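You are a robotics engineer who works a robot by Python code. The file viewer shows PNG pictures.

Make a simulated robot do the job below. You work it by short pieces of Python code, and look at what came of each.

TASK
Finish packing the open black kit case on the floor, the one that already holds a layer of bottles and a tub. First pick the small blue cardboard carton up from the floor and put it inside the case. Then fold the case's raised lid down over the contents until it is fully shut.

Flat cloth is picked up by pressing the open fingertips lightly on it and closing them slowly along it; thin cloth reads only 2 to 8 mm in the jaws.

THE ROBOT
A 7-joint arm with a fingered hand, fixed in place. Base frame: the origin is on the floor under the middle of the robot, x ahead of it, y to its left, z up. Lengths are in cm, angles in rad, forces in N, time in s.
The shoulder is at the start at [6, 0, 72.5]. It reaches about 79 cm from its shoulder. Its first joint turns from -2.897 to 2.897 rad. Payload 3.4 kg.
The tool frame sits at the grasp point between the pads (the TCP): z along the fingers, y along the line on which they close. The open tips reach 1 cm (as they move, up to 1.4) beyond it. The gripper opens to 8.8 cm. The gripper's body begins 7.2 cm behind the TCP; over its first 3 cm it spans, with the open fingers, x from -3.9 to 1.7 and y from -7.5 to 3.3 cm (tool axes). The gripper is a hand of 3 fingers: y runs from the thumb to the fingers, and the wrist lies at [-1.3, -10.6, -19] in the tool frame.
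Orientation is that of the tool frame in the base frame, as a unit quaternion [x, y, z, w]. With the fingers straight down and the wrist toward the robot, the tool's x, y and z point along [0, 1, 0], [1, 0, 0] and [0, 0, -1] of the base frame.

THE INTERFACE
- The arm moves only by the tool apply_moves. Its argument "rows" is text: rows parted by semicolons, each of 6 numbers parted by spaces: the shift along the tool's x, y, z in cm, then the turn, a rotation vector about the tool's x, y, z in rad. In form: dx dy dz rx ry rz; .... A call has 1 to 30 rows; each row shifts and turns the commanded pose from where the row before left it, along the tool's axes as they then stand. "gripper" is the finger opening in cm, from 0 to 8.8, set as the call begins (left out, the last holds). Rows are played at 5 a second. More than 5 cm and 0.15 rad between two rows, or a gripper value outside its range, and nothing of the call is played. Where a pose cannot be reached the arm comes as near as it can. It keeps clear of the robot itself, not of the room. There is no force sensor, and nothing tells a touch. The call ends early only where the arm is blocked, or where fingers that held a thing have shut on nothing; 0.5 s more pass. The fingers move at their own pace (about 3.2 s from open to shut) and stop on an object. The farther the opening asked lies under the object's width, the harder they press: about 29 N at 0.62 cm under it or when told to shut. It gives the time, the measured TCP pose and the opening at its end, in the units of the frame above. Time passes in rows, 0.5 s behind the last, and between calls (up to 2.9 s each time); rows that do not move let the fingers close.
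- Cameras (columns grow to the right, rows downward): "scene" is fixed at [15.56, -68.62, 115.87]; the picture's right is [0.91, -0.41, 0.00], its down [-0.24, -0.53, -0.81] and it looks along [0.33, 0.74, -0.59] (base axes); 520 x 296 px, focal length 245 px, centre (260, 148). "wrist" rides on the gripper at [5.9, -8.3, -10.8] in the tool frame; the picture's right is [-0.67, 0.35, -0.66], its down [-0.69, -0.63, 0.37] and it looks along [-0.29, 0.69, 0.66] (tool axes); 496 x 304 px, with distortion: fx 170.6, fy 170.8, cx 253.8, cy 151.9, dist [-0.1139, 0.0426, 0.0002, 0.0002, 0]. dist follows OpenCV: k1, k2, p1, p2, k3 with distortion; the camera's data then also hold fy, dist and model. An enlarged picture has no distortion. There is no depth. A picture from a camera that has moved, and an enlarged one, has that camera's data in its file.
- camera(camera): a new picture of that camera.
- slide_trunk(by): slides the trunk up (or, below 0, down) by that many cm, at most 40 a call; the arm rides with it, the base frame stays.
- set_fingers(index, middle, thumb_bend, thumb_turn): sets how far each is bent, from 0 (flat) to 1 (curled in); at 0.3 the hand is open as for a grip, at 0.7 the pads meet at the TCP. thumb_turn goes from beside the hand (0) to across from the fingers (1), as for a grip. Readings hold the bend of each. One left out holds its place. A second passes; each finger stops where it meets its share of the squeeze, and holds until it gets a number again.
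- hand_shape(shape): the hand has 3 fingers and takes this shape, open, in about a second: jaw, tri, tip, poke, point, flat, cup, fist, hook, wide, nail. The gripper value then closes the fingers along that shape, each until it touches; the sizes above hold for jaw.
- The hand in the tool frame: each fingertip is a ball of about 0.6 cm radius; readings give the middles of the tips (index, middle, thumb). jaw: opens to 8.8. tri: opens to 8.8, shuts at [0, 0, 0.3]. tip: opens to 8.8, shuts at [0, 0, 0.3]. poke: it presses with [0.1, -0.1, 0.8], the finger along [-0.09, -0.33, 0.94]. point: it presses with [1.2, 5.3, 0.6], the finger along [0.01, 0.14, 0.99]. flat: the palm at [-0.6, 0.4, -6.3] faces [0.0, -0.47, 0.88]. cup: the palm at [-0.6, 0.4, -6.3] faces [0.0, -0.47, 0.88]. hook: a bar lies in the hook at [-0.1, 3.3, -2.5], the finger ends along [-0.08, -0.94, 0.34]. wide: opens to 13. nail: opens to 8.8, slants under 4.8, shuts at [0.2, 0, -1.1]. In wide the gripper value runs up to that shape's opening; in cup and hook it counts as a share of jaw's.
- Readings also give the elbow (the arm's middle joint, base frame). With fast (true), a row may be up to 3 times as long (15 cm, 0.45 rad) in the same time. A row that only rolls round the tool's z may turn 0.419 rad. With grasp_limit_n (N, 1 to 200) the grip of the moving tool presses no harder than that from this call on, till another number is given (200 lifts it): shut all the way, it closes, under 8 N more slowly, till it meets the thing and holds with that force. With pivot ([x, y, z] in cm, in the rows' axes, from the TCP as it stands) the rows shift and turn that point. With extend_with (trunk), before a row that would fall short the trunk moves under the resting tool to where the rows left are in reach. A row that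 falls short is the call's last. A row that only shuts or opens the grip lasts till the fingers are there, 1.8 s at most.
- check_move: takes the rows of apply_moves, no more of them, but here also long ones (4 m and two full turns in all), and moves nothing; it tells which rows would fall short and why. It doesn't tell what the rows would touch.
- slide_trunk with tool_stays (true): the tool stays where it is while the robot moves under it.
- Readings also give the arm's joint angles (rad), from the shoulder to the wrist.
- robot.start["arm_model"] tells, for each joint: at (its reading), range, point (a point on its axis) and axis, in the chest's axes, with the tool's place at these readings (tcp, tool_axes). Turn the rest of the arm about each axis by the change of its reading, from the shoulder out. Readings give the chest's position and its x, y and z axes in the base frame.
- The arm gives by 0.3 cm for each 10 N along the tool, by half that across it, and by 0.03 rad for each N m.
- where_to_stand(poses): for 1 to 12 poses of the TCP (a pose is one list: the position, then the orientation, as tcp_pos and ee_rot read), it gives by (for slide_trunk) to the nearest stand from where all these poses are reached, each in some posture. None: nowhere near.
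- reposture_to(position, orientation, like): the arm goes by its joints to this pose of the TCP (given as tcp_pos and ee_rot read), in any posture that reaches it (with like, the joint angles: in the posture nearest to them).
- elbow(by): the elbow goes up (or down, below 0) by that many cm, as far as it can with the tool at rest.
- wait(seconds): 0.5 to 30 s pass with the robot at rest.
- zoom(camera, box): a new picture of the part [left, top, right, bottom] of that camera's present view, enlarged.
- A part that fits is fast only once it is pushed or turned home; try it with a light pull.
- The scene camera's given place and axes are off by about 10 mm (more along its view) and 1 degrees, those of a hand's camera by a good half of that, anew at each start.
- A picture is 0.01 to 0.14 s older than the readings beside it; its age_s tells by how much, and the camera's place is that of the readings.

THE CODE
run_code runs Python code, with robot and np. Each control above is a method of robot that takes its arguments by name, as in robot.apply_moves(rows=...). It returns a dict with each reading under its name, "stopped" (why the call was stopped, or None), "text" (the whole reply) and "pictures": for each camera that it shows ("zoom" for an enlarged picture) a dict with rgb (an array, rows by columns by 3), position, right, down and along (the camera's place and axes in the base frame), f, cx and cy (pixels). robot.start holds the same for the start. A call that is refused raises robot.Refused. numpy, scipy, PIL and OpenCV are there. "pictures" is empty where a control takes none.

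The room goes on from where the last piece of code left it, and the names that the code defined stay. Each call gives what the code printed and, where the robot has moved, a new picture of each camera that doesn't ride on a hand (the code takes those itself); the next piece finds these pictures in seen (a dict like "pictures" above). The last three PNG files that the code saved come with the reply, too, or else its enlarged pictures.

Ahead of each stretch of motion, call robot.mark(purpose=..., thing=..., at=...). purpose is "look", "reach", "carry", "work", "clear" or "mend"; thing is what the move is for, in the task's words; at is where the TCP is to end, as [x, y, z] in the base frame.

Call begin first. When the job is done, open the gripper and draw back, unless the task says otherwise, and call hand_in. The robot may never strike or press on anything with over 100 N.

Request:
begin()

```text
The code runs in /workdir/runs/start0.
clock: 0.0
tcp_pos: [46.45, 1.16, 91.51]
ee_rot: [0.707, 0.707, -0.001, 0.0]
width: 8.76
shape: jaw
bend: [0.3, 0.3, 0.3, 0.97]
fingertips: [[0.48, 4.85, 0.25], [-0.95, 4.99, 0.3], [0.03, -4.96, 0.17]]
joint angles: [0.005, -0.093, 0.002, 1.389, 0.003, 1.199, -0.003]
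elbow: [7.09, -0.1, 98.92]
trunk travel left (down, up): [-19.8, 39.2]
chest position: [-0.05, 0.09, 72.52]
chest axes: [[1.0, -0.0002, 0.0005], [0.0002, 1.0, -0.0005], [-0.0005, 0.0005, 1.0]]
at 0 s; pictures: scene
```

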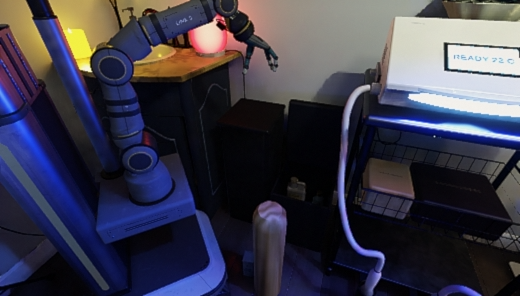

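```python
from PIL import Image
import json
print({k:v for k,v in robot.start.items() if k not in('pictures','text')})
def save(p,name,gamma=0.5,scale=1):
    im=(255*(p['rgb']/255.)**gamma).astype(np.uint8)
    I=Image.fromarray(im)
    if scale!=1: I=I.resize((int(I.width*scale),int(I.height*scale)),Image.LANCZOS)
    I.save(name)
s=robot.camera(camera='scene')['pictures']['scene']
print({k:v for k,v in s.items() if k!='rgb'})
save(s,'s.png',0.5,3)
w=robot.camera(camera='wrist')['pictures']['wrist']
print({k:v for k,v in w.items() if k!='rgb'})
save(w,'w.png',0.6,3)
z=robot.zoom(camera='scene',box=[190,80,400,296])['pictures']['zoom']
print({k:v for k,v in z.items() if k!='rgb'}, z['rgb'].shape)
save(z,'z.png',0.5,1.5)
```

```text
{'stopped': None, 'clock': 0.0, 'tcp_pos': [46.45, 1.16, 91.51], 'ee_rot': [0.707, 0.707, -0.001, 0.0], 'width': 8.76, 'shape': 'jaw', 'bend': [0.3, 0.3, 0.3, 0.97], 'fingertips': [[0.48, 4.85, 0.25], [-0.95, 4.99, 0.3], [0.03, -4.96, 0.17]], 'joint angles': [0.005, -0.093, 0.002, 1.389, 0.003, 1.199, -0.003], 'elbow': [7.09, -0.1, 98.92], 'trunk travel left (down, up)': [-19.8, 39.2], 'chest position': [-0.05, 0.09, 72.52], 'chest axes': [[1.0, -0.0002, 0.0005], [0.0002, 1.0, -0.0005], [-0.0005, 0.0005, 1.0]], 'arm_model': {'at': [0.00559, -0.09338, 0.0014, 1.38981, 0.00262, 1.19939, -0.00401], 'range': [[-2.86234, 2.86234], [-1.46608, 2.05949], [-2.56563, 2.56563], [0.03491, 2.56563], [-2.86234, 2.86234], [-2.00713, 2.00713], [-3.00197, 3.00197]], 'point': [[6.03, -0.03, -15.32], [6.04, -0.04, 0.03], [5.31, -0.04, 7.81], [7.03, -0.05, 26.28], [15.68, -0.09, 32.26], [36.01, -0.18, 37.97], [40.22, -0.18, 32.38]], 'axis': [[-0.0005, 0.0005, -1.0], [0.0056, 1.0, 0.0005], [-0.0927, 0.0, 0.9957], [0.0042, 1.0, 0.0004], [0.9628, -0.0042, 0.2704],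 [0.0035, 1.0, 0.003], [0.6014, 0.0003, -0.799]], 'slides': [False, False, False, False, False, False, False], 'tcp': [46.59, 1.1, 18.99], 'tool_axes': [[0.0002, 1.0, 0.0005], [1.0, -0.0002, -0.0006], [-0.0006, 0.0005, -1.0]]}}
{'position': array([ 15.56, -68.62, 115.87]), 'right': array([ 0.9139, -0.4059,  0.    ]), 'down': array([-0.2375, -0.5348, -0.8109]), 'along': array([ 0.3292,  0.7411, -0.5851]), 'f': 245.1, 'cx': 260.0, 'cy': 148.0, 'age_s': 0.097}
{'position': array([ 38.33,   7.22, 102.36]), 'right': array([ 0.3484, -0.6703,  0.6553]), 'down': array([-0.6305, -0.6849, -0.3653]), 'along': array([ 0.6935, -0.2859, -0.6613]), 'f': 170.6, 'cx': 253.8, 'cy': 151.9, 'fy': 170.8, 'dist': array([-0.1139,  0.0426,  0.0002,  0.0002,  0.    ]), 'model': 'radial', 'age_s': 0.028}
{'position': array([ 15.56, -68.62, 115.87]), 'right': array([ 0.9139, -0.4059,  0.    ]), 'down': array([-0.2375, -0.5348, -0.8109]), 'along': array([ 0.3292,  0.7411, -0.5851]), 'f': 335.9, 'cx': 212.0, 'cy': 93.2, 'age_s': 0.097} (296, 520, 3)
at 0 s; pictures: s.png, w.png, z.png
```

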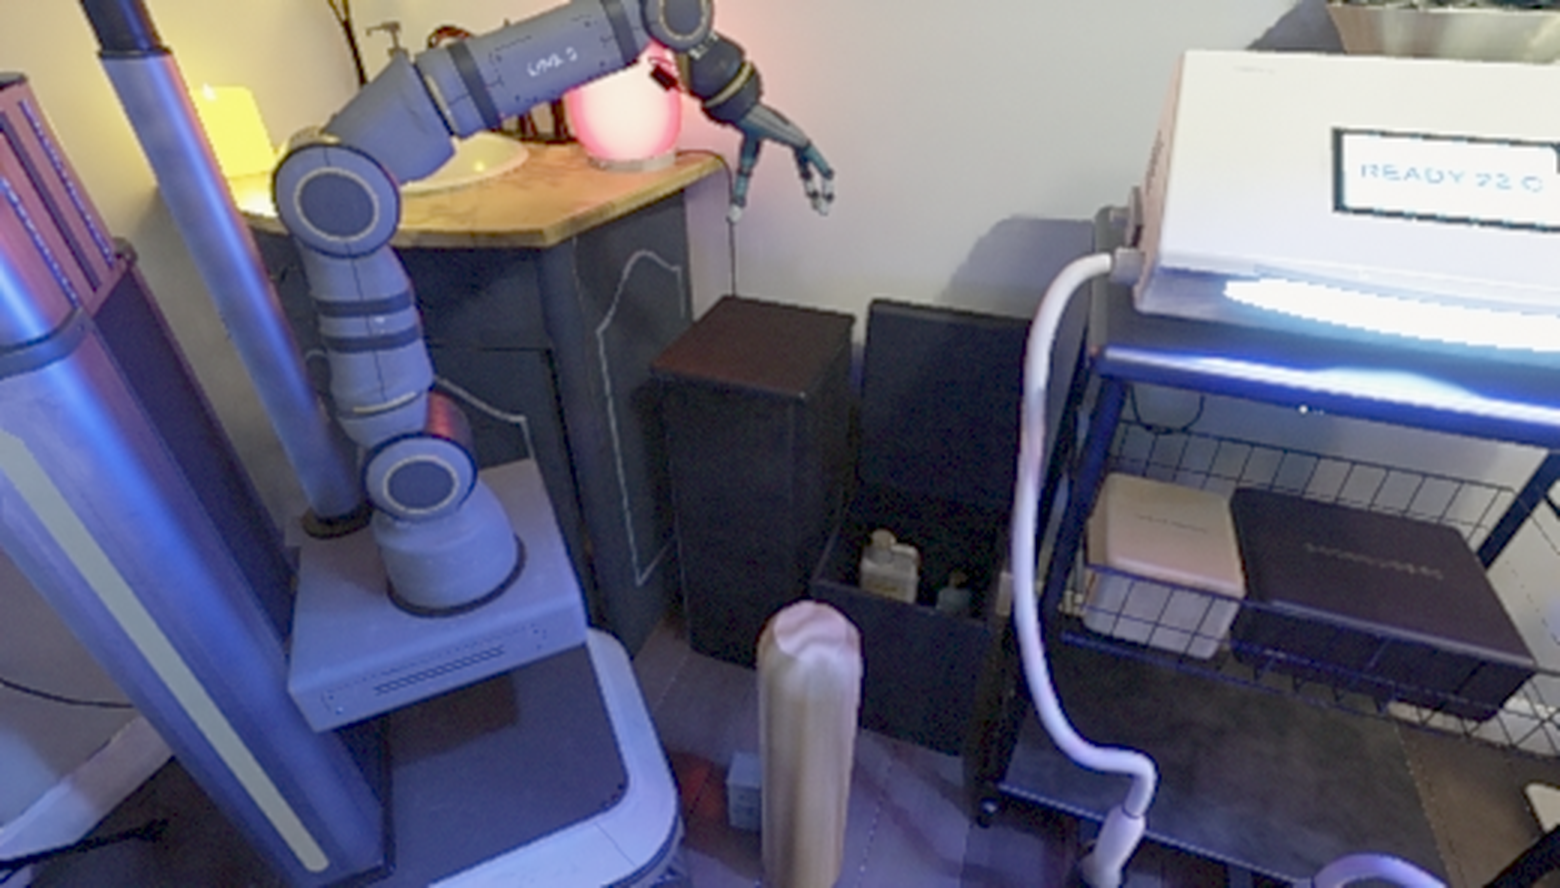

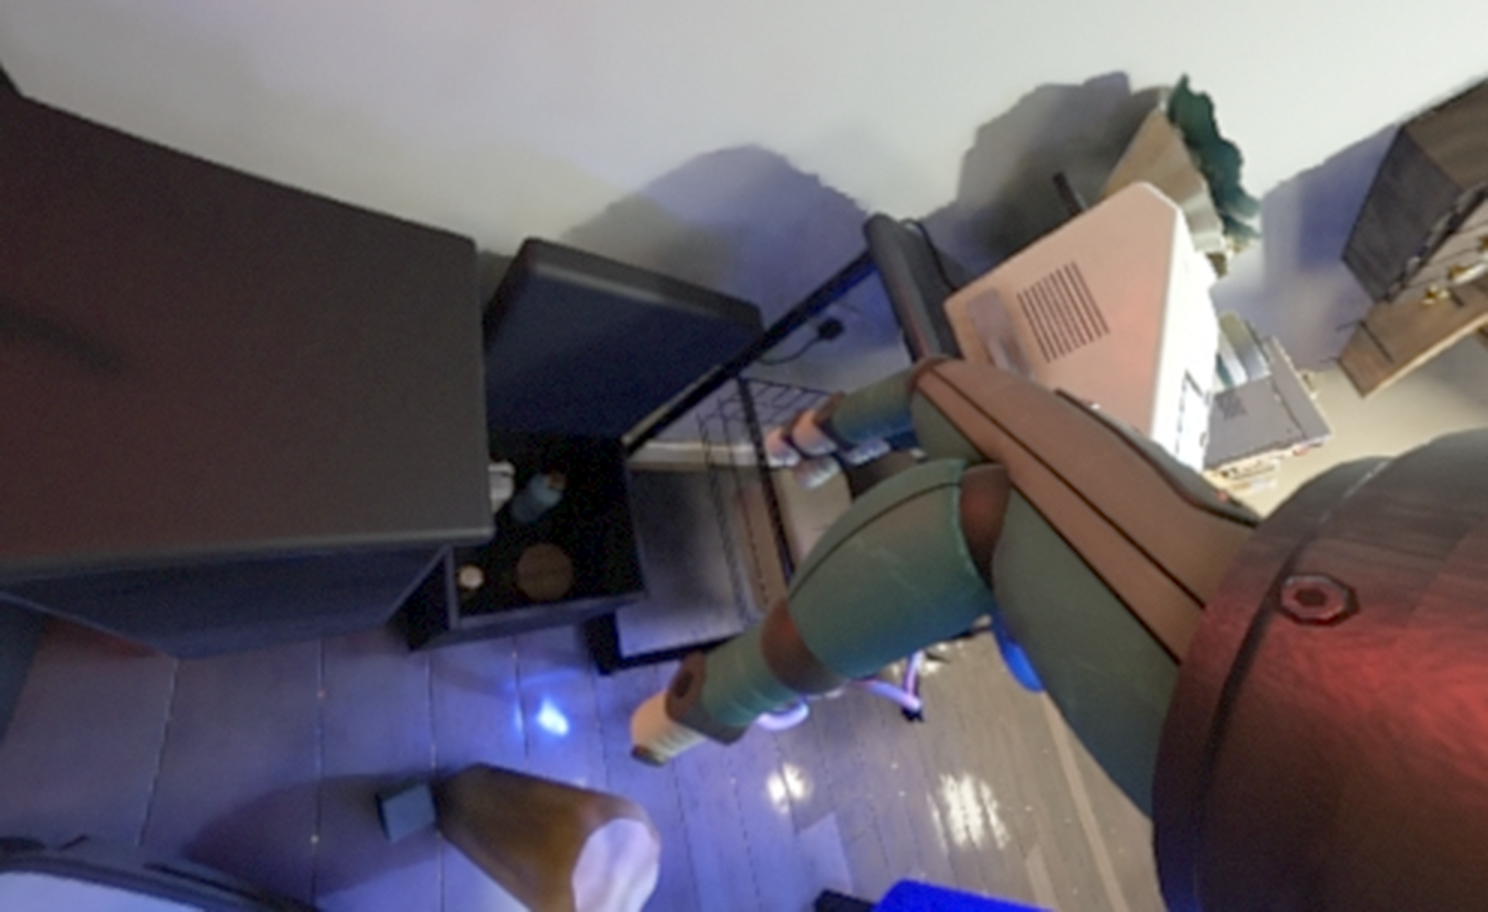

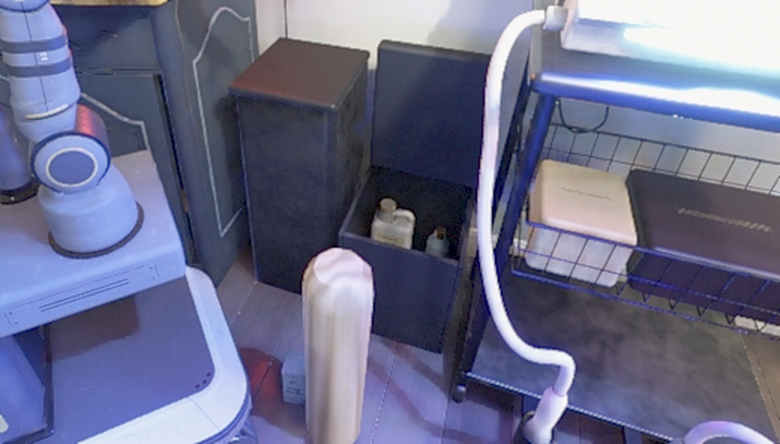

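```python
Z={}
def zoom(cam,box,name,gamma=0.5,scale=2.5):
    z=robot.zoom(camera=cam,box=box)['pictures']['zoom']
    Z[name]=z; z['scale']=scale
    save(z,name+'.png',gamma,scale)
    print(name,z['rgb'].shape,{k:v for k,v in z.items() if k in('f','cx','cy')})
    return z
zoom('scene',[210,225,320,296],'s_cart')
zoom('wrist',[100,230,240,304],'w_cart')
zoom('wrist',[100,65,300,235],'w_case')
```

```text
s_cart (296, 520, 3) {'f': 1021.9, 'cx': 239.2, 'cy': -321.0}
w_cart (305, 496, 3) {'f': 555.9, 'cx': 542.0, 'cy': -245.1}
w_case (305, 496, 3) {'f': 283.4, 'cx': 346.4, 'cy': 156.1}
at 0 s; pictures: s_cart.png, w_cart.png, w_case.png
```

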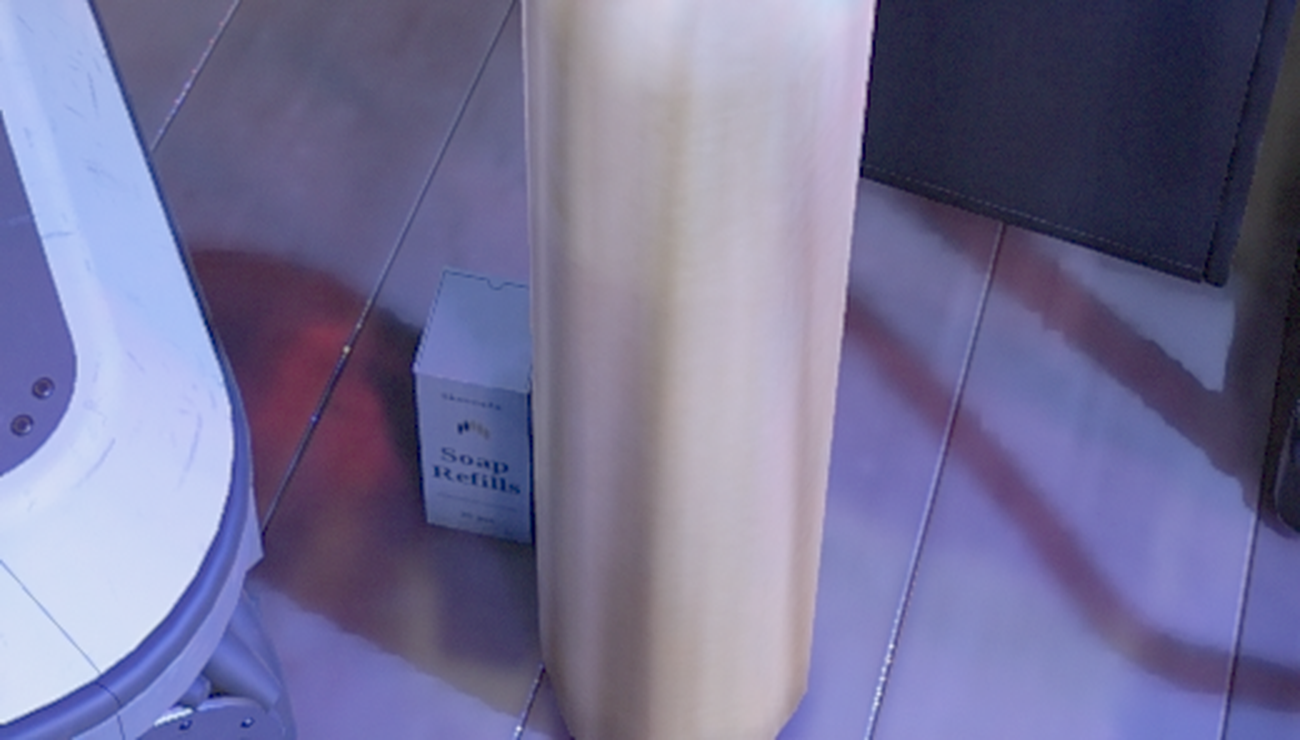

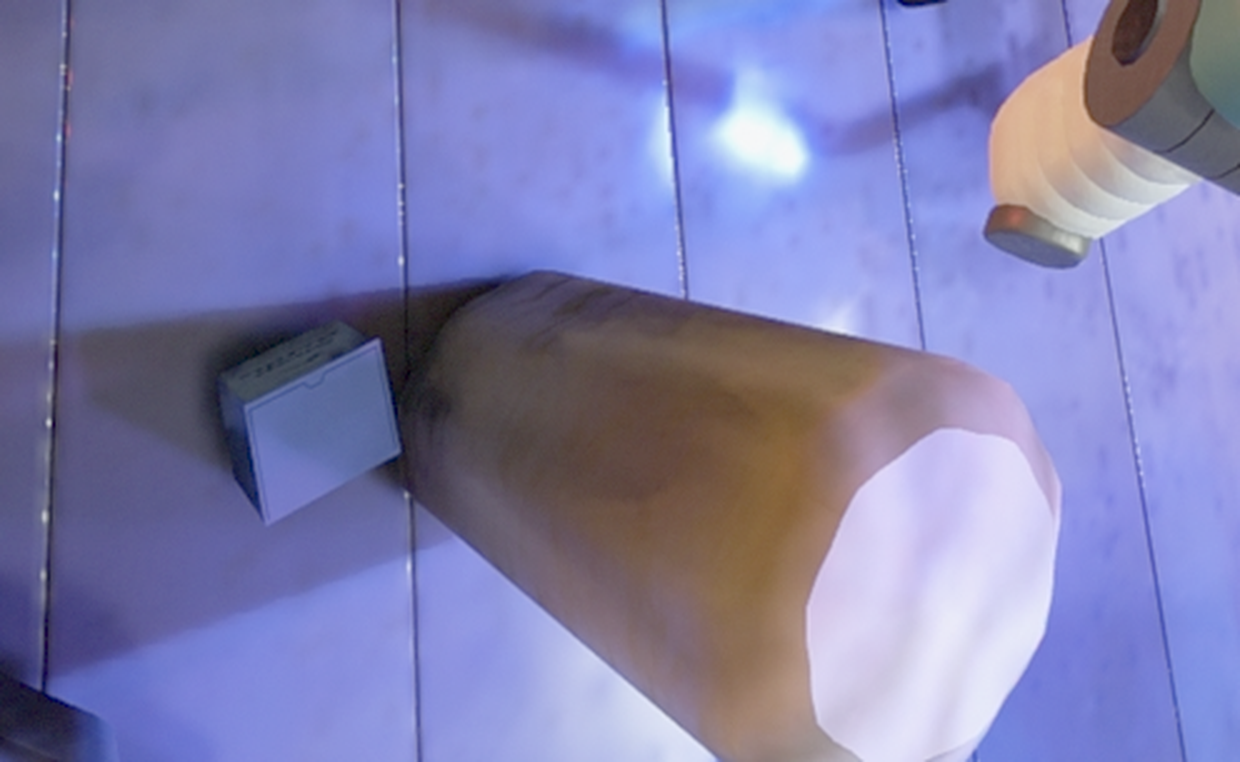

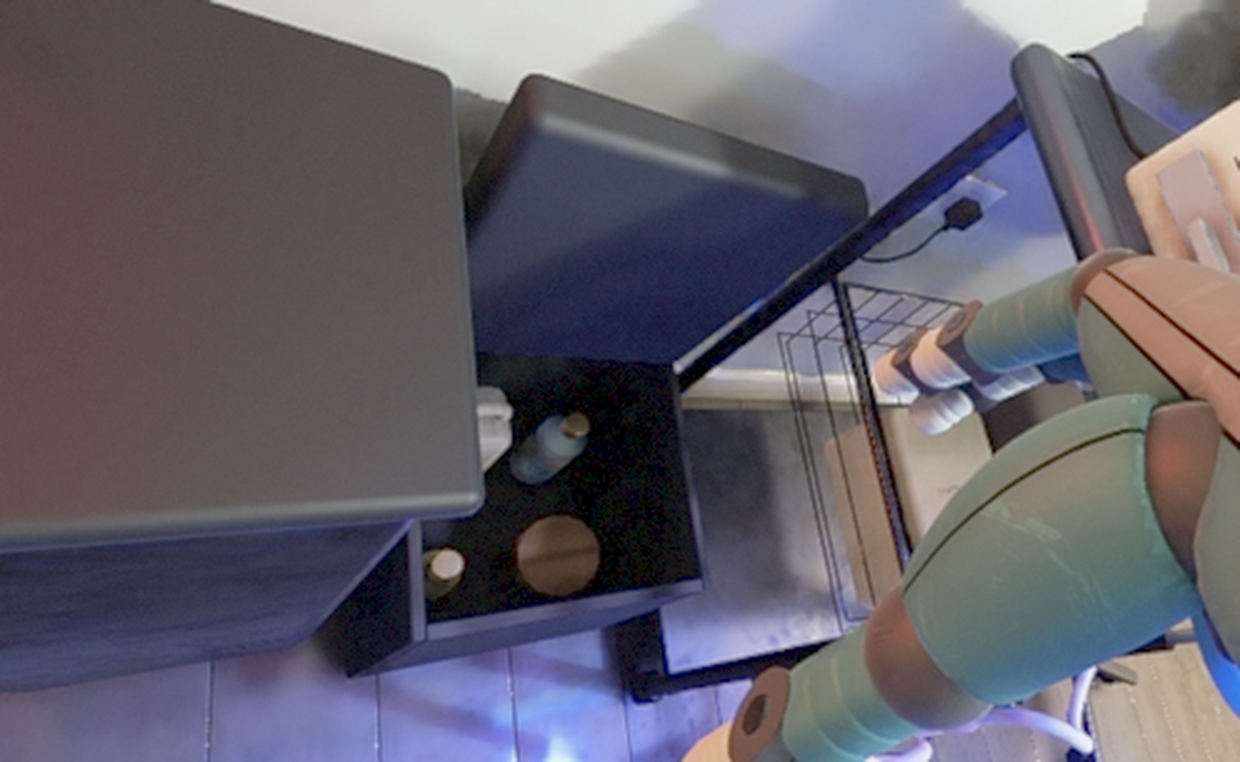

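```python
zoom('scene',[260,90,370,180],'s_lid')
zoom('scene',[250,160,370,260],'s_case',0.42)
zoom('wrist',[135,135,225,220],'w_in',0.4)
```

```text
s_lid (296, 520, 3) {'f': 806.2, 'cx': 79.1, 'cy': 190.8}
s_case (296, 520, 3) {'f': 725.6, 'cx': 112.0, 'cy': -35.5}
w_in (305, 496, 3) {'f': 577.5, 'cx': 510.8, 'cy': 60.1}
at 0 s; pictures: s_lid.png, s_case.png, w_in.png
```

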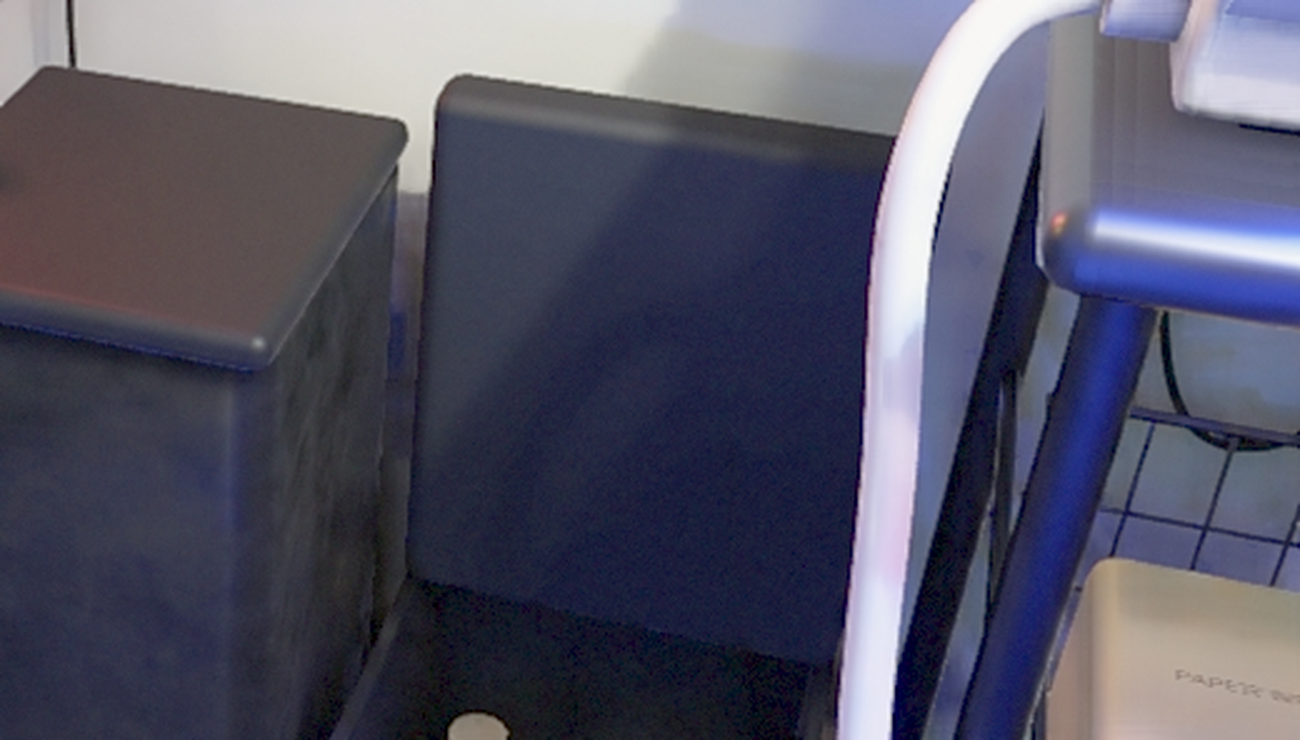

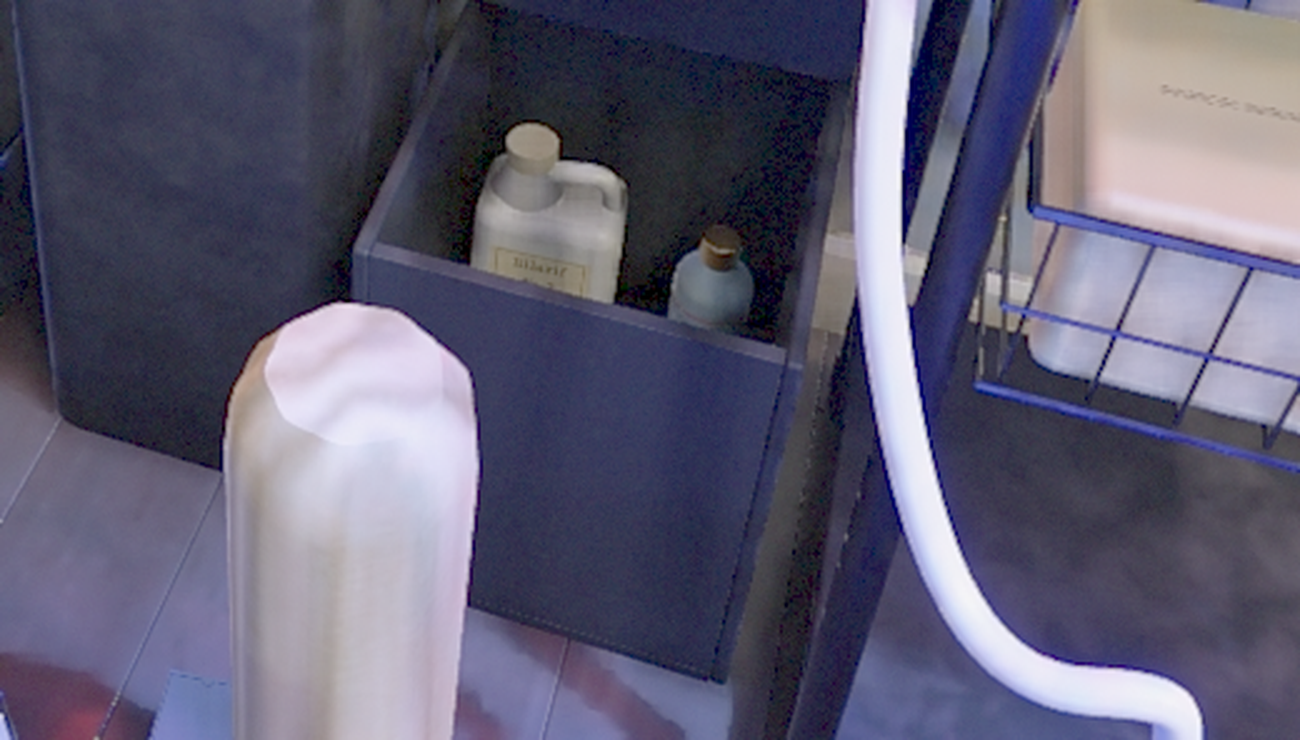

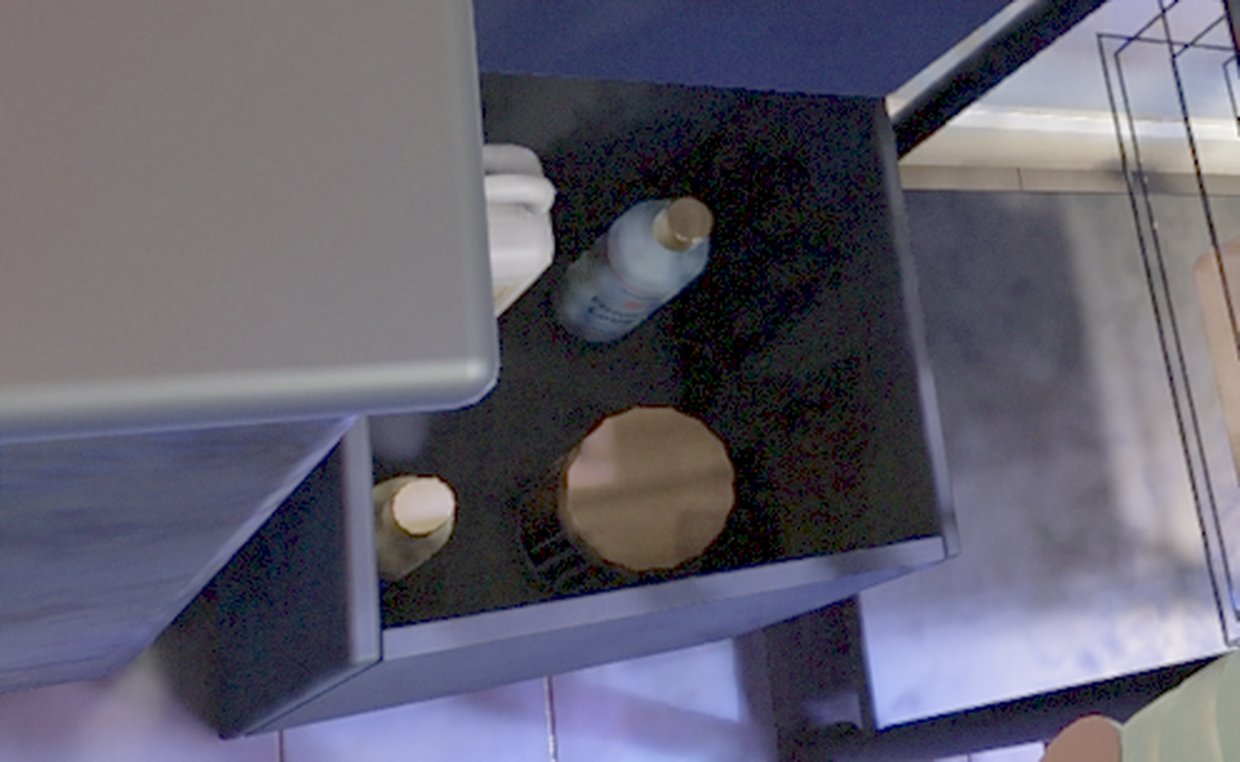

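```python
np.set_printoptions(precision=2,suppress=True,linewidth=150)
def ray(name,u,v):
    z=Z[name]; sc=z.get('scale',1)
    u=u/sc; v=v/sc
    d=z['along']+z['right']*(u-z['cx'])/z['f']+z['down']*(v-z['cy'])/z['f']
    return np.array(z['position'],float),d/np.linalg.norm(d)
def tri(*obs):
    A=np.zeros((3,3));b=np.zeros(3);R=[ray(*o) for o in obs]
    for p,d in R:
        M=np.eye(3)-np.outer(d,d);A+=M;b+=M@p
    x=np.linalg.solve(A,b)
    return x,[round(float(np.linalg.norm(np.cross(x-p,d))),2) for p,d in R]
def onz(name,u,v,z=0):
    p,d=ray(name,u,v); return p+d*(z-p[2])/d[2]
print('case top front-left',tri(('s_case',355,250),('w_in',352,668)))
print('case top front-right',tri(('s_case',803,368),('w_in',958,555)))
print('case top back-right',tri(('s_case',848,85),('w_in',886,97)))
print('case bottom FR',onz('s_case',724,683),onz('s_cart',1225,287))
print('case bottom FL',onz('w_in',222,738))
print('blue bottle cap',tri(('s_case',721,238),('w_in',690,219)))
print('bin top front right',tri(('s_lid',260,347),('w_in',476,372)))
print('bin top back right',tri(('s_lid',405,122),('w_case',450,75)))
print('lid top left front',tri(('s_lid',445,108),('w_case',540,122)))
print('lid top left back',tri(('s_lid',458,75),('w_case',530,74)))
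print('post top',tri(('s_case',355,373),('w_cart',932,600)))
print('carton top FL',tri(('s_cart',415,372),('w_cart',266,524)))
print('carton top BL',tri(('s_cart',445,267),('w_cart',245,405)))
print('carton top FR',tri(('s_cart',531,393),('w_cart',401,453)))
print('carton bottom FL',onz('s_cart',428,523),onz('s_cart',533,545))
print('carton bottom BL, BR',onz('w_cart',219,377),onz('w_cart',340,320))
```

```text
case top front-left (array([52.02,  1.46, 33.2 ]), [0.24, 0.24])
case top front-right (array([ 71.32, -17.63,  33.69]), [0.23, 0.23])
case top back-right (array([89.05,  0.78, 34.35]), [0.45, 0.45])
case bottom FR [ 71.85 -17.02   0.  ] [ 71.85 -17.16   0.  ]
case bottom FL [52.8   1.27  0.  ]
blue bottle cap (array([83.21,  3.32, 19.73]), [0.65, 0.65])
bin top front right (array([52.58,  6.59, 63.41]), [0.27, 0.27])
bin top back right (array([70.92, 25.  , 64.03]), [0.6, 0.6])
lid top left front (array([69.84, 18.95, 67.8 ]), [0.62, 0.62])
lid top left back (array([71.85, 21.37, 68.25]), [0.44, 0.44])
post top (array([ 40.  , -21.53,  52.52]), [0.1, 0.1])
carton top FL (array([ 32.37, -12.24,  12.77]), [0.18, 0.18])
carton top BL (array([35.27, -8.28, 12.76]), [0.2, 0.2])
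carton top FR (array([ 36.34, -15.25,  13.16]), [0.12, 0.12])
carton bottom FL [ 32.28 -12.1    0.  ] [ 36.23 -14.92   0.  ]
carton bottom BL, BR [35.5  -8.64  0.  ] [ 39.5 -11.7   0. ]
at 0 s; pictures: none, as the robot has not moved
```

```python
zoom('scene',[80,140,300,296],'s_base',0.55)
zoom('wrist',[0,190,190,304],'w_base',0.5)
zoom('wrist',[150,65,280,155],'w_lid',0.5)
```

```text
s_base (296, 520, 3) {'f': 465.1, 'cx': 392.8, 'cy': 15.2}
w_base (305, 496, 3) {'f': 416.4, 'cx': 646.3, 'cy': -94.9}
w_lid (305, 496, 3) {'f': 544.8, 'cx': 381.0, 'cy': 294.8}
at 0 s; pictures: s_base.png, w_base.png, w_lid.png
```

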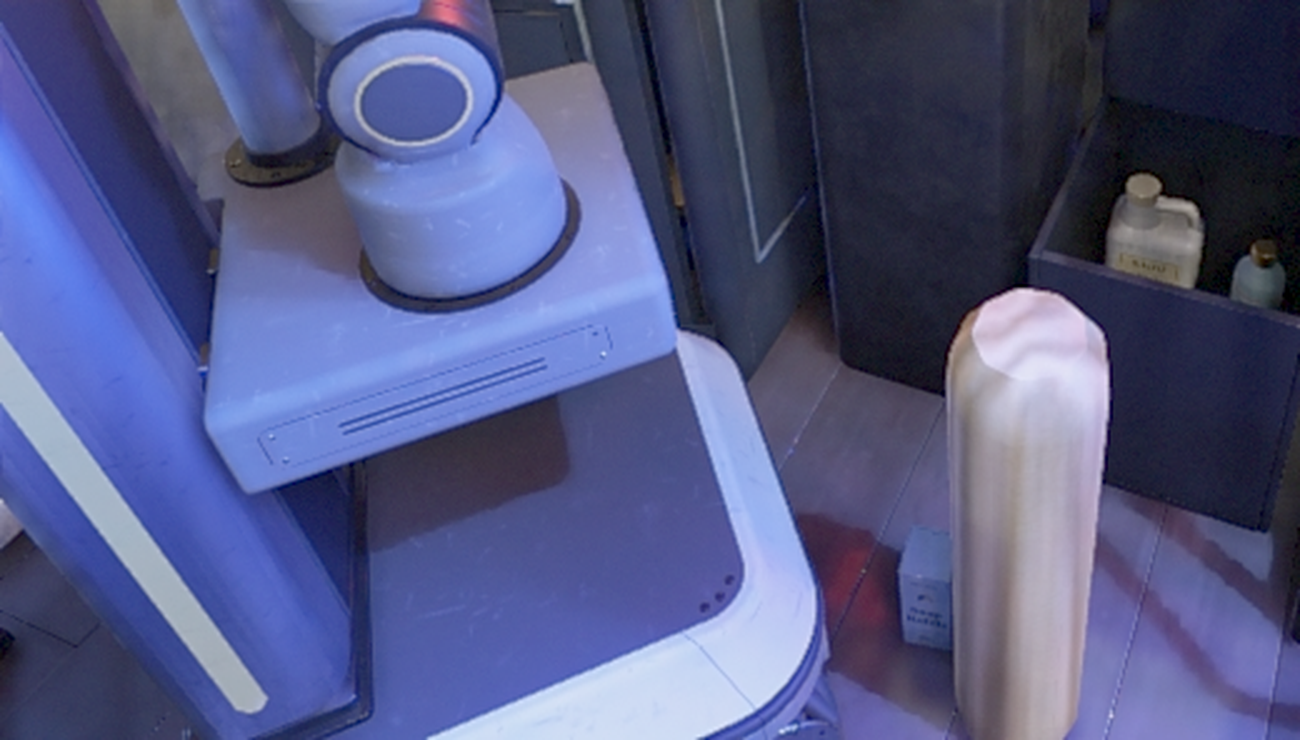

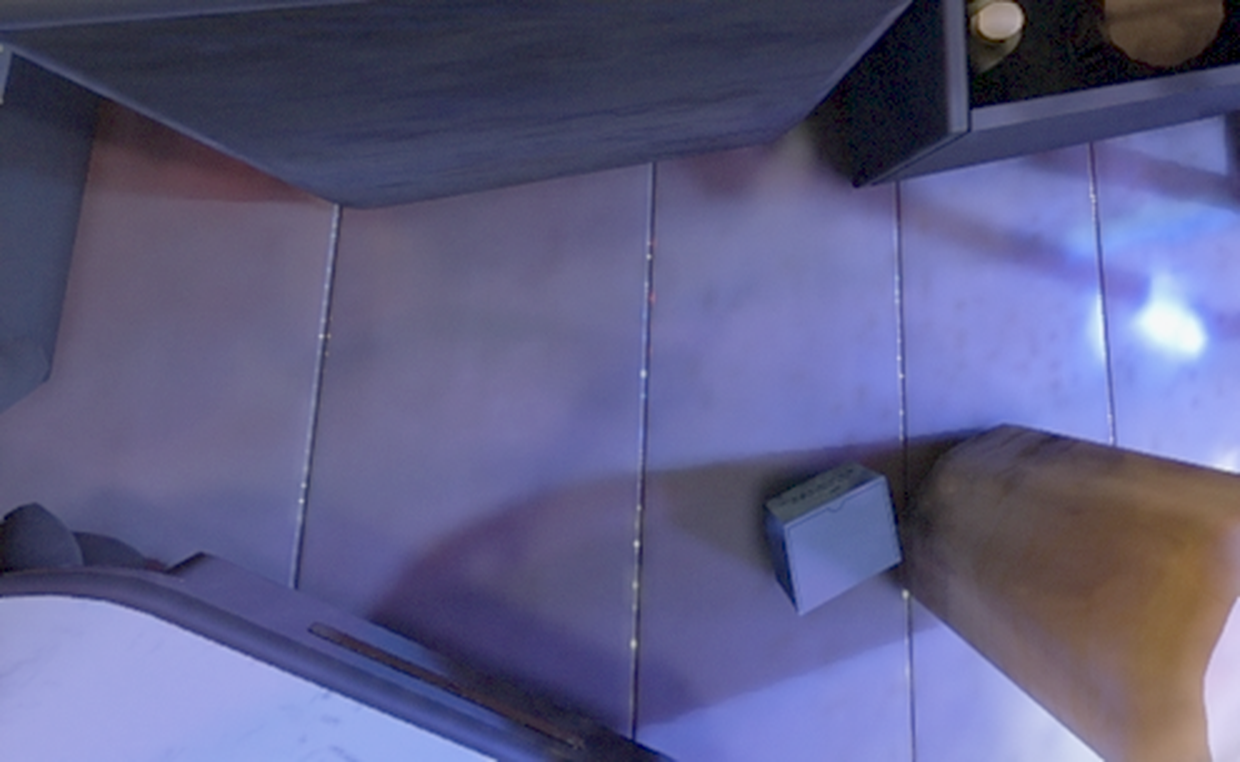

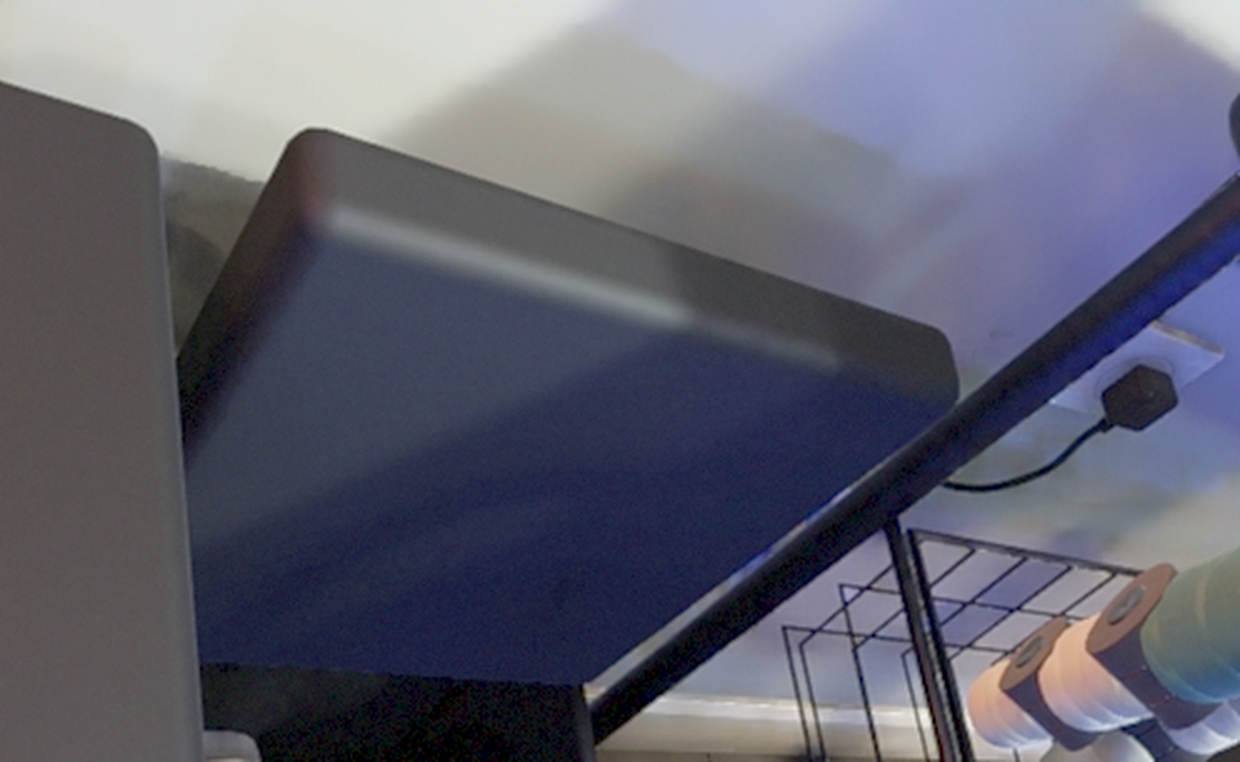

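```python
U=np.array([1,-1,0])/2**.5; V=np.array([1,1,0])/2**.5
def uv(p): return np.array([p@U,p@V,p[2]])
pc=np.array([40,-21.53])
def tang(name,u,v,c=pc):
    p,d=ray(name,u,v); t=((c-p[:2])@d[:2])/(d[:2]@d[:2]); x=p+t*d
    return round(np.linalg.norm(x[:2]-c),2),x
for o in [('s_base',947,380),('s_base',1110,400),('s_base',956,700),('s_base',1079,715),('w_cart',545,270),('w_cart',920,350),('w_cart',410,490),('w_cart',715,758)]:
    print(o,tang(*o))
# base front edge (line along y): rays projected in xz
def xz(o1,o2):
    p,d=ray(*o1);q,e=ray(*o2)
    t=np.linalg.solve(np.array([[d[0],-e[0]],[d[2],-e[2]]]),(q-p)[[0,2]]); return p+t[0]*d,q+t[1]*e
print('white edge',xz(('s_base',770,450),('w_base',350,695)))
print('bumper',xz(('s_cart',262,550),('w_base',400,635)))
print('platform',onz('s_base',592,65,57),onz('s_base',665,290,57),onz('s_base',205,425,57))
print('lid bottom L',uv(onz('s_lid',410,575,34)),'R',uv(onz('w_lid',584,684,34)))
print('lid top R',uv(onz('w_lid',958,400,67.8)),uv(onz('w_lid',942,328,68.2)))
print('lid top L',uv(onz('w_lid',318,212,67.8)),uv(onz('w_lid',305,128,68.2)))
print('skirting bottom',uv(onz('w_in',1020,165,0)))
zoom('scene',[320,40,420,200],'s_trol',0.5)
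zoom('wrist',[200,50,380,190],'w_trol',0.5)
zoom('scene',[290,160,420,296],'s_trol2',0.5)
```

```text
('s_base', 947, 380) (np.float64(5.71), array([ 34.68, -19.46,  47.94]))
('s_base', 1110, 400) (np.float64(5.96), array([ 44.95, -24.85,  46.7 ]))
('s_base', 956, 700) (np.float64(5.69), array([ 34.7 , -19.47,   0.42]))
('s_base', 1079, 715) (np.float64(6.08), array([ 45.04, -24.93,  -0.81]))
('w_cart', 545, 270) (np.float64(5.94), array([ 45.74, -19.97,  -2.62]))
('w_cart', 920, 350) (np.float64(5.84), array([ 45.64, -20.02,  46.97]))
('w_cart', 410, 490) (np.float64(5.0), array([ 35.03, -20.95,  -2.96]))
('w_cart', 715, 758) (np.float64(5.53), array([ 34.52, -20.78,  45.58]))
white edge (array([24.37,  1.69, 17.83]), array([24.37,  3.23, 17.83]))
bumper (array([ 24.69, -12.53,   4.6 ]), array([24.69,  2.88,  4.6 ]))
platform [17.23 15.68 57.  ] [ 17.77 -11.68  57.  ] [ -9.27 -11.17  57.  ]
lid bottom L [35.57 63.17 34.  ] R [63.14 64.22 34.  ]
lid top R [63.71 63.68 67.8 ] [63.45 67.14 68.2 ]
lid top L [36.32 63.71 67.8 ] [36.05 66.49 68.2 ]
skirting bottom [95.95 74.01  0.  ]
s_trol (296, 520, 3) {'f': 453.5, 'cx': 56.5, 'cy': 199.8}
w_trol (305, 496, 3) {'f': 347.0, 'cx': 167.0, 'cy': 223.2}
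s_trol2 (296, 520, 3) {'f': 533.5, 'cx': 53.2, 'cy': -26.1}
at 0 s; pictures: s_trol.png, w_trol.png, s_trol2.png
```

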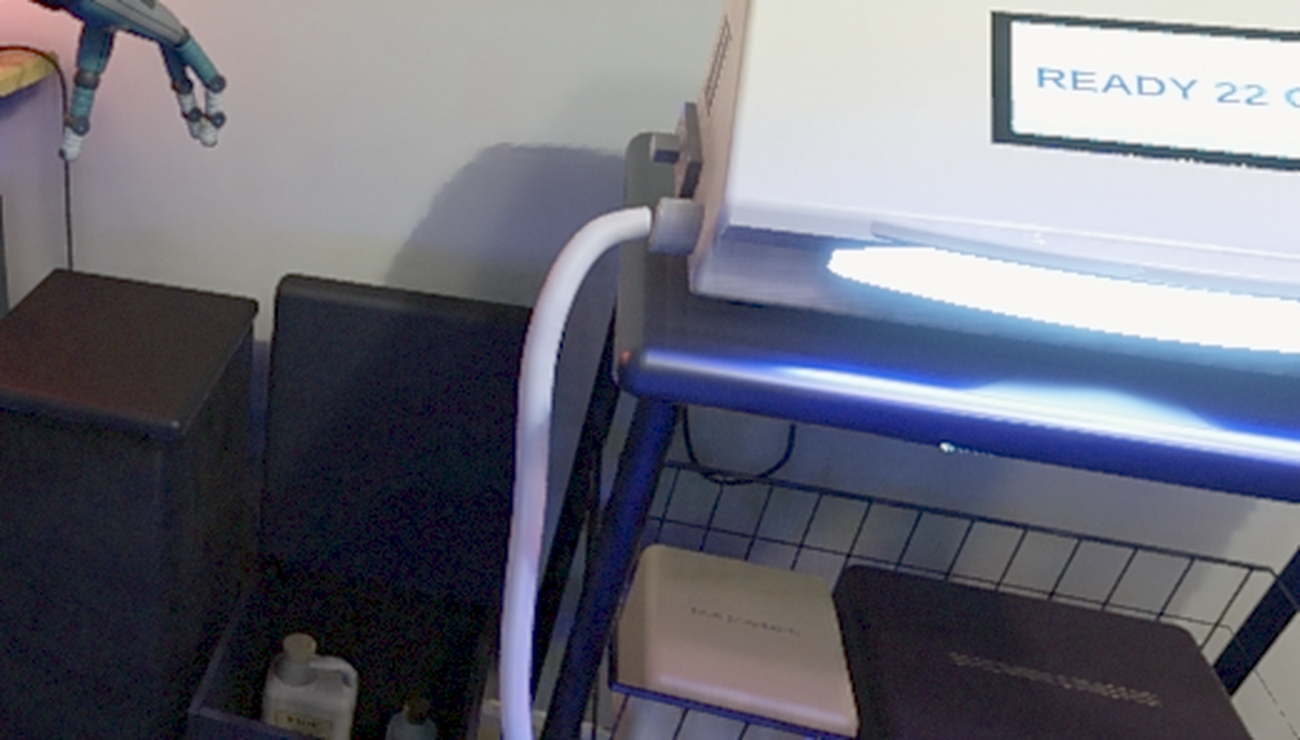

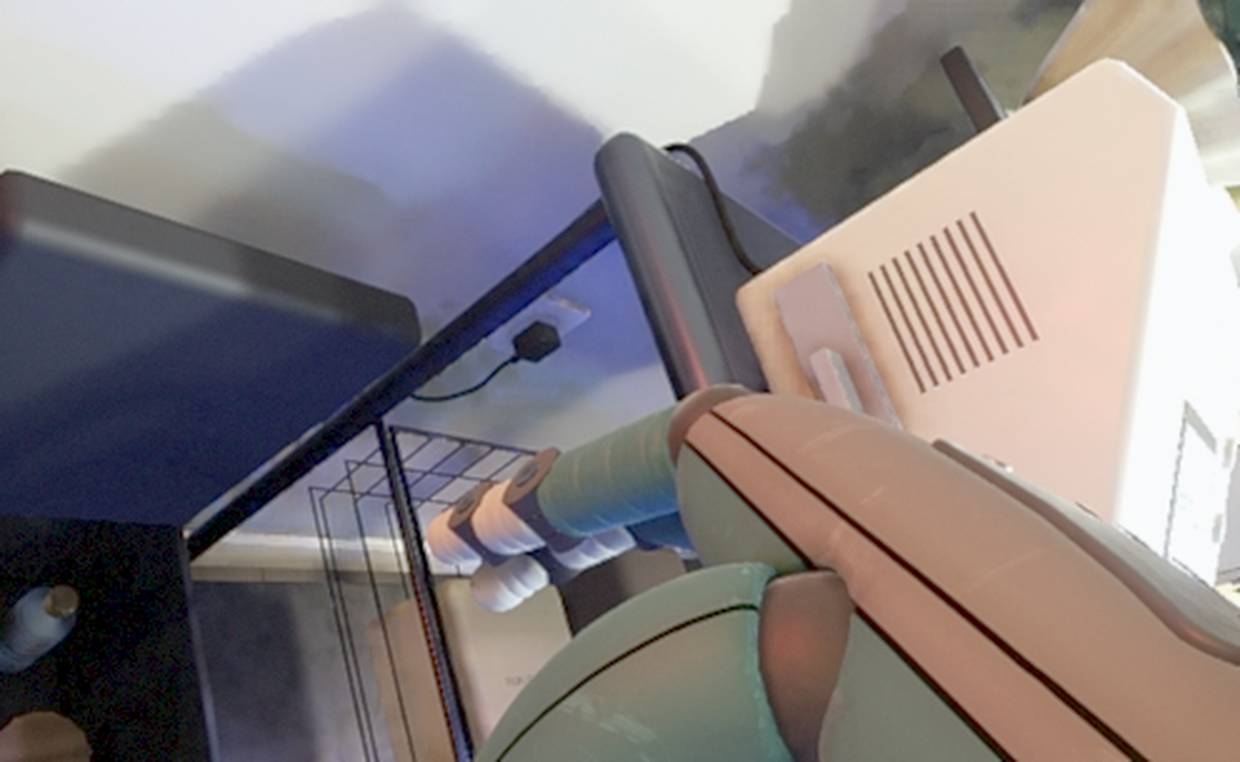

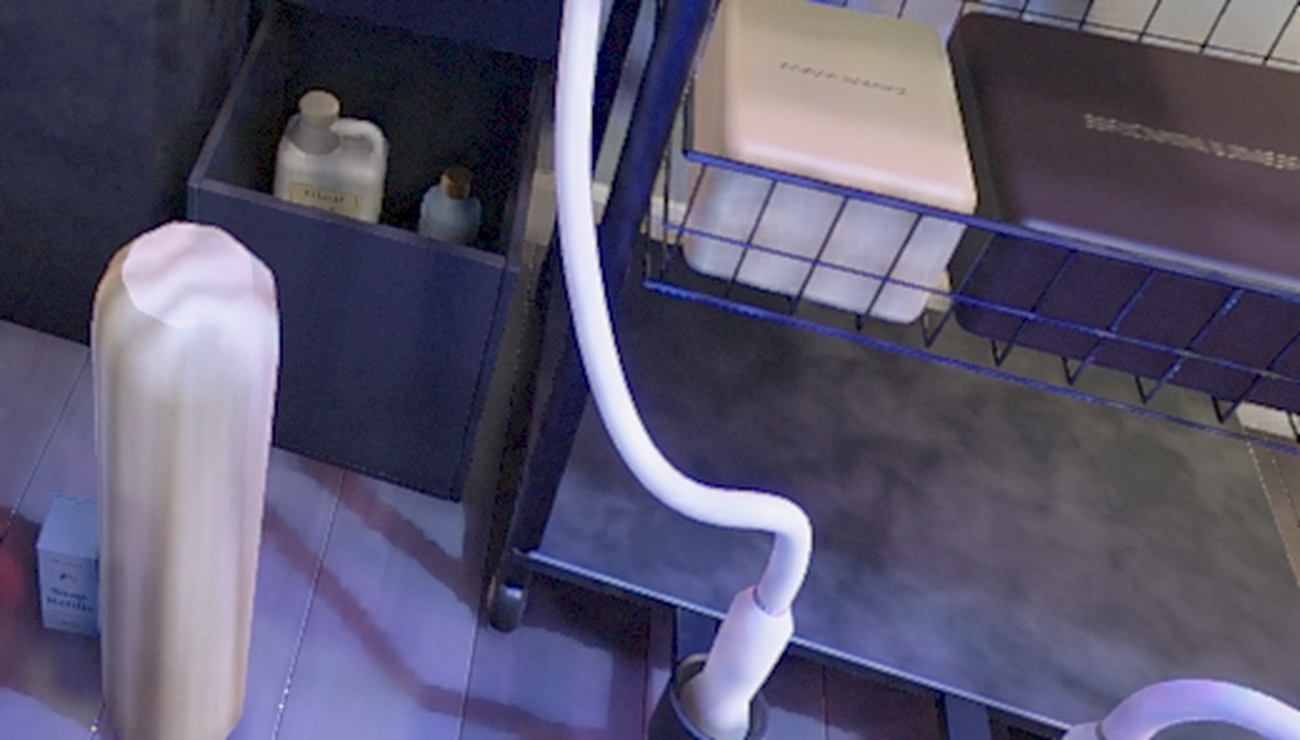

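```python
from scipy.spatial.transform import Rotation as Rot
from PIL import ImageDraw
x,e=tri(('s_trol',635,135),('w_trol',622,133)); print('trolley BL',uv(x),e)
print('trolley FL',uv(onz('s_trol',622,362,x[2]-1)))
print('caster',uv(onz('s_trol2',503,630,0)))
print('holder',[uv(tri(('s_trol',690,103),('w_trol',828,262))[0])])
AM=robot.start['arm_model']
q0=np.array(AM['at']);PT=np.array(AM['point']);AX=np.array(AM['axis']);RG=np.array(AM['range'])
T0=np.array(AM['tcp']);R0=np.array(AM['tool_axes']).T
def rod(a,t):
    K=np.array([[0,-a[2],a[1]],[a[2],0,-a[0]],[-a[1],a[0],0]]);return np.eye(3)+np.sin(t)*K+(1-np.cos(t))*K@K
AX=AX/np.linalg.norm(AX,axis=1)[:,None]
def fk(q,h=72.52):
    R=np.eye(3);t=np.array([-0.05,0.09,h]);Ts=[]
    for i in range(7):
        Ri=rod(AX[i],q[i]-q0[i]); t=t+R@(PT[i]-Ri@PT[i]); R=R@Ri; Ts.append((R,t))
    return R@T0+t,R@R0,Ts
print(fk(q0)[:2])
def proj(name,p):
    z=Z[name];d=np.array(p)-z['position'];k=d@z['along']
    return np.array([(z['cx']+z['f']*(d@z['right'])/k),(z['cy']+z['f']*(d@z['down'])/k)])*z['scale'],z['f']*z['scale']/k
zoom('scene',[180,0,310,80],'s_hand',0.5)
zoom('scene',[60,0,310,200],'s_arm',0.5)
for n in('s_hand','s_arm'):
    I=Image.open(n+'.png');D=ImageDraw.Draw(I)
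    for p in list(PT)+[T0,np.array([38.38,7.13,29.84])]:
        c,k=proj(n,p+[-0.05,0.09,72.52]);D.ellipse([*(c-4),*(c+4)],fill='red');D.ellipse([*(c-4*k),*(c+4*k)],outline='lime')
    I.save(n+'_o.png')
```

```text
trolley BL [64.15 66.61 85.42] [0.55, 0.55]
trolley FL [64.63 25.5  84.42]
caster [68.4  28.22  0.  ]
holder [array([66.65, 53.88, 91.89])]
(array([46.54,  1.19, 91.51]), array([[ 0.,  1., -0.],
       [ 1., -0.,  0.],
       [ 0., -0., -1.]]))
s_hand (296, 520, 3) {'f': 907.0, 'cx': 315.5, 'cy': 547.6}
s_arm (296, 520, 3) {'f': 362.8, 'cx': 371.0, 'cy': 219.0}
at 0 s; pictures: s_arm.png, s_hand_o.png, s_arm_o.png
```

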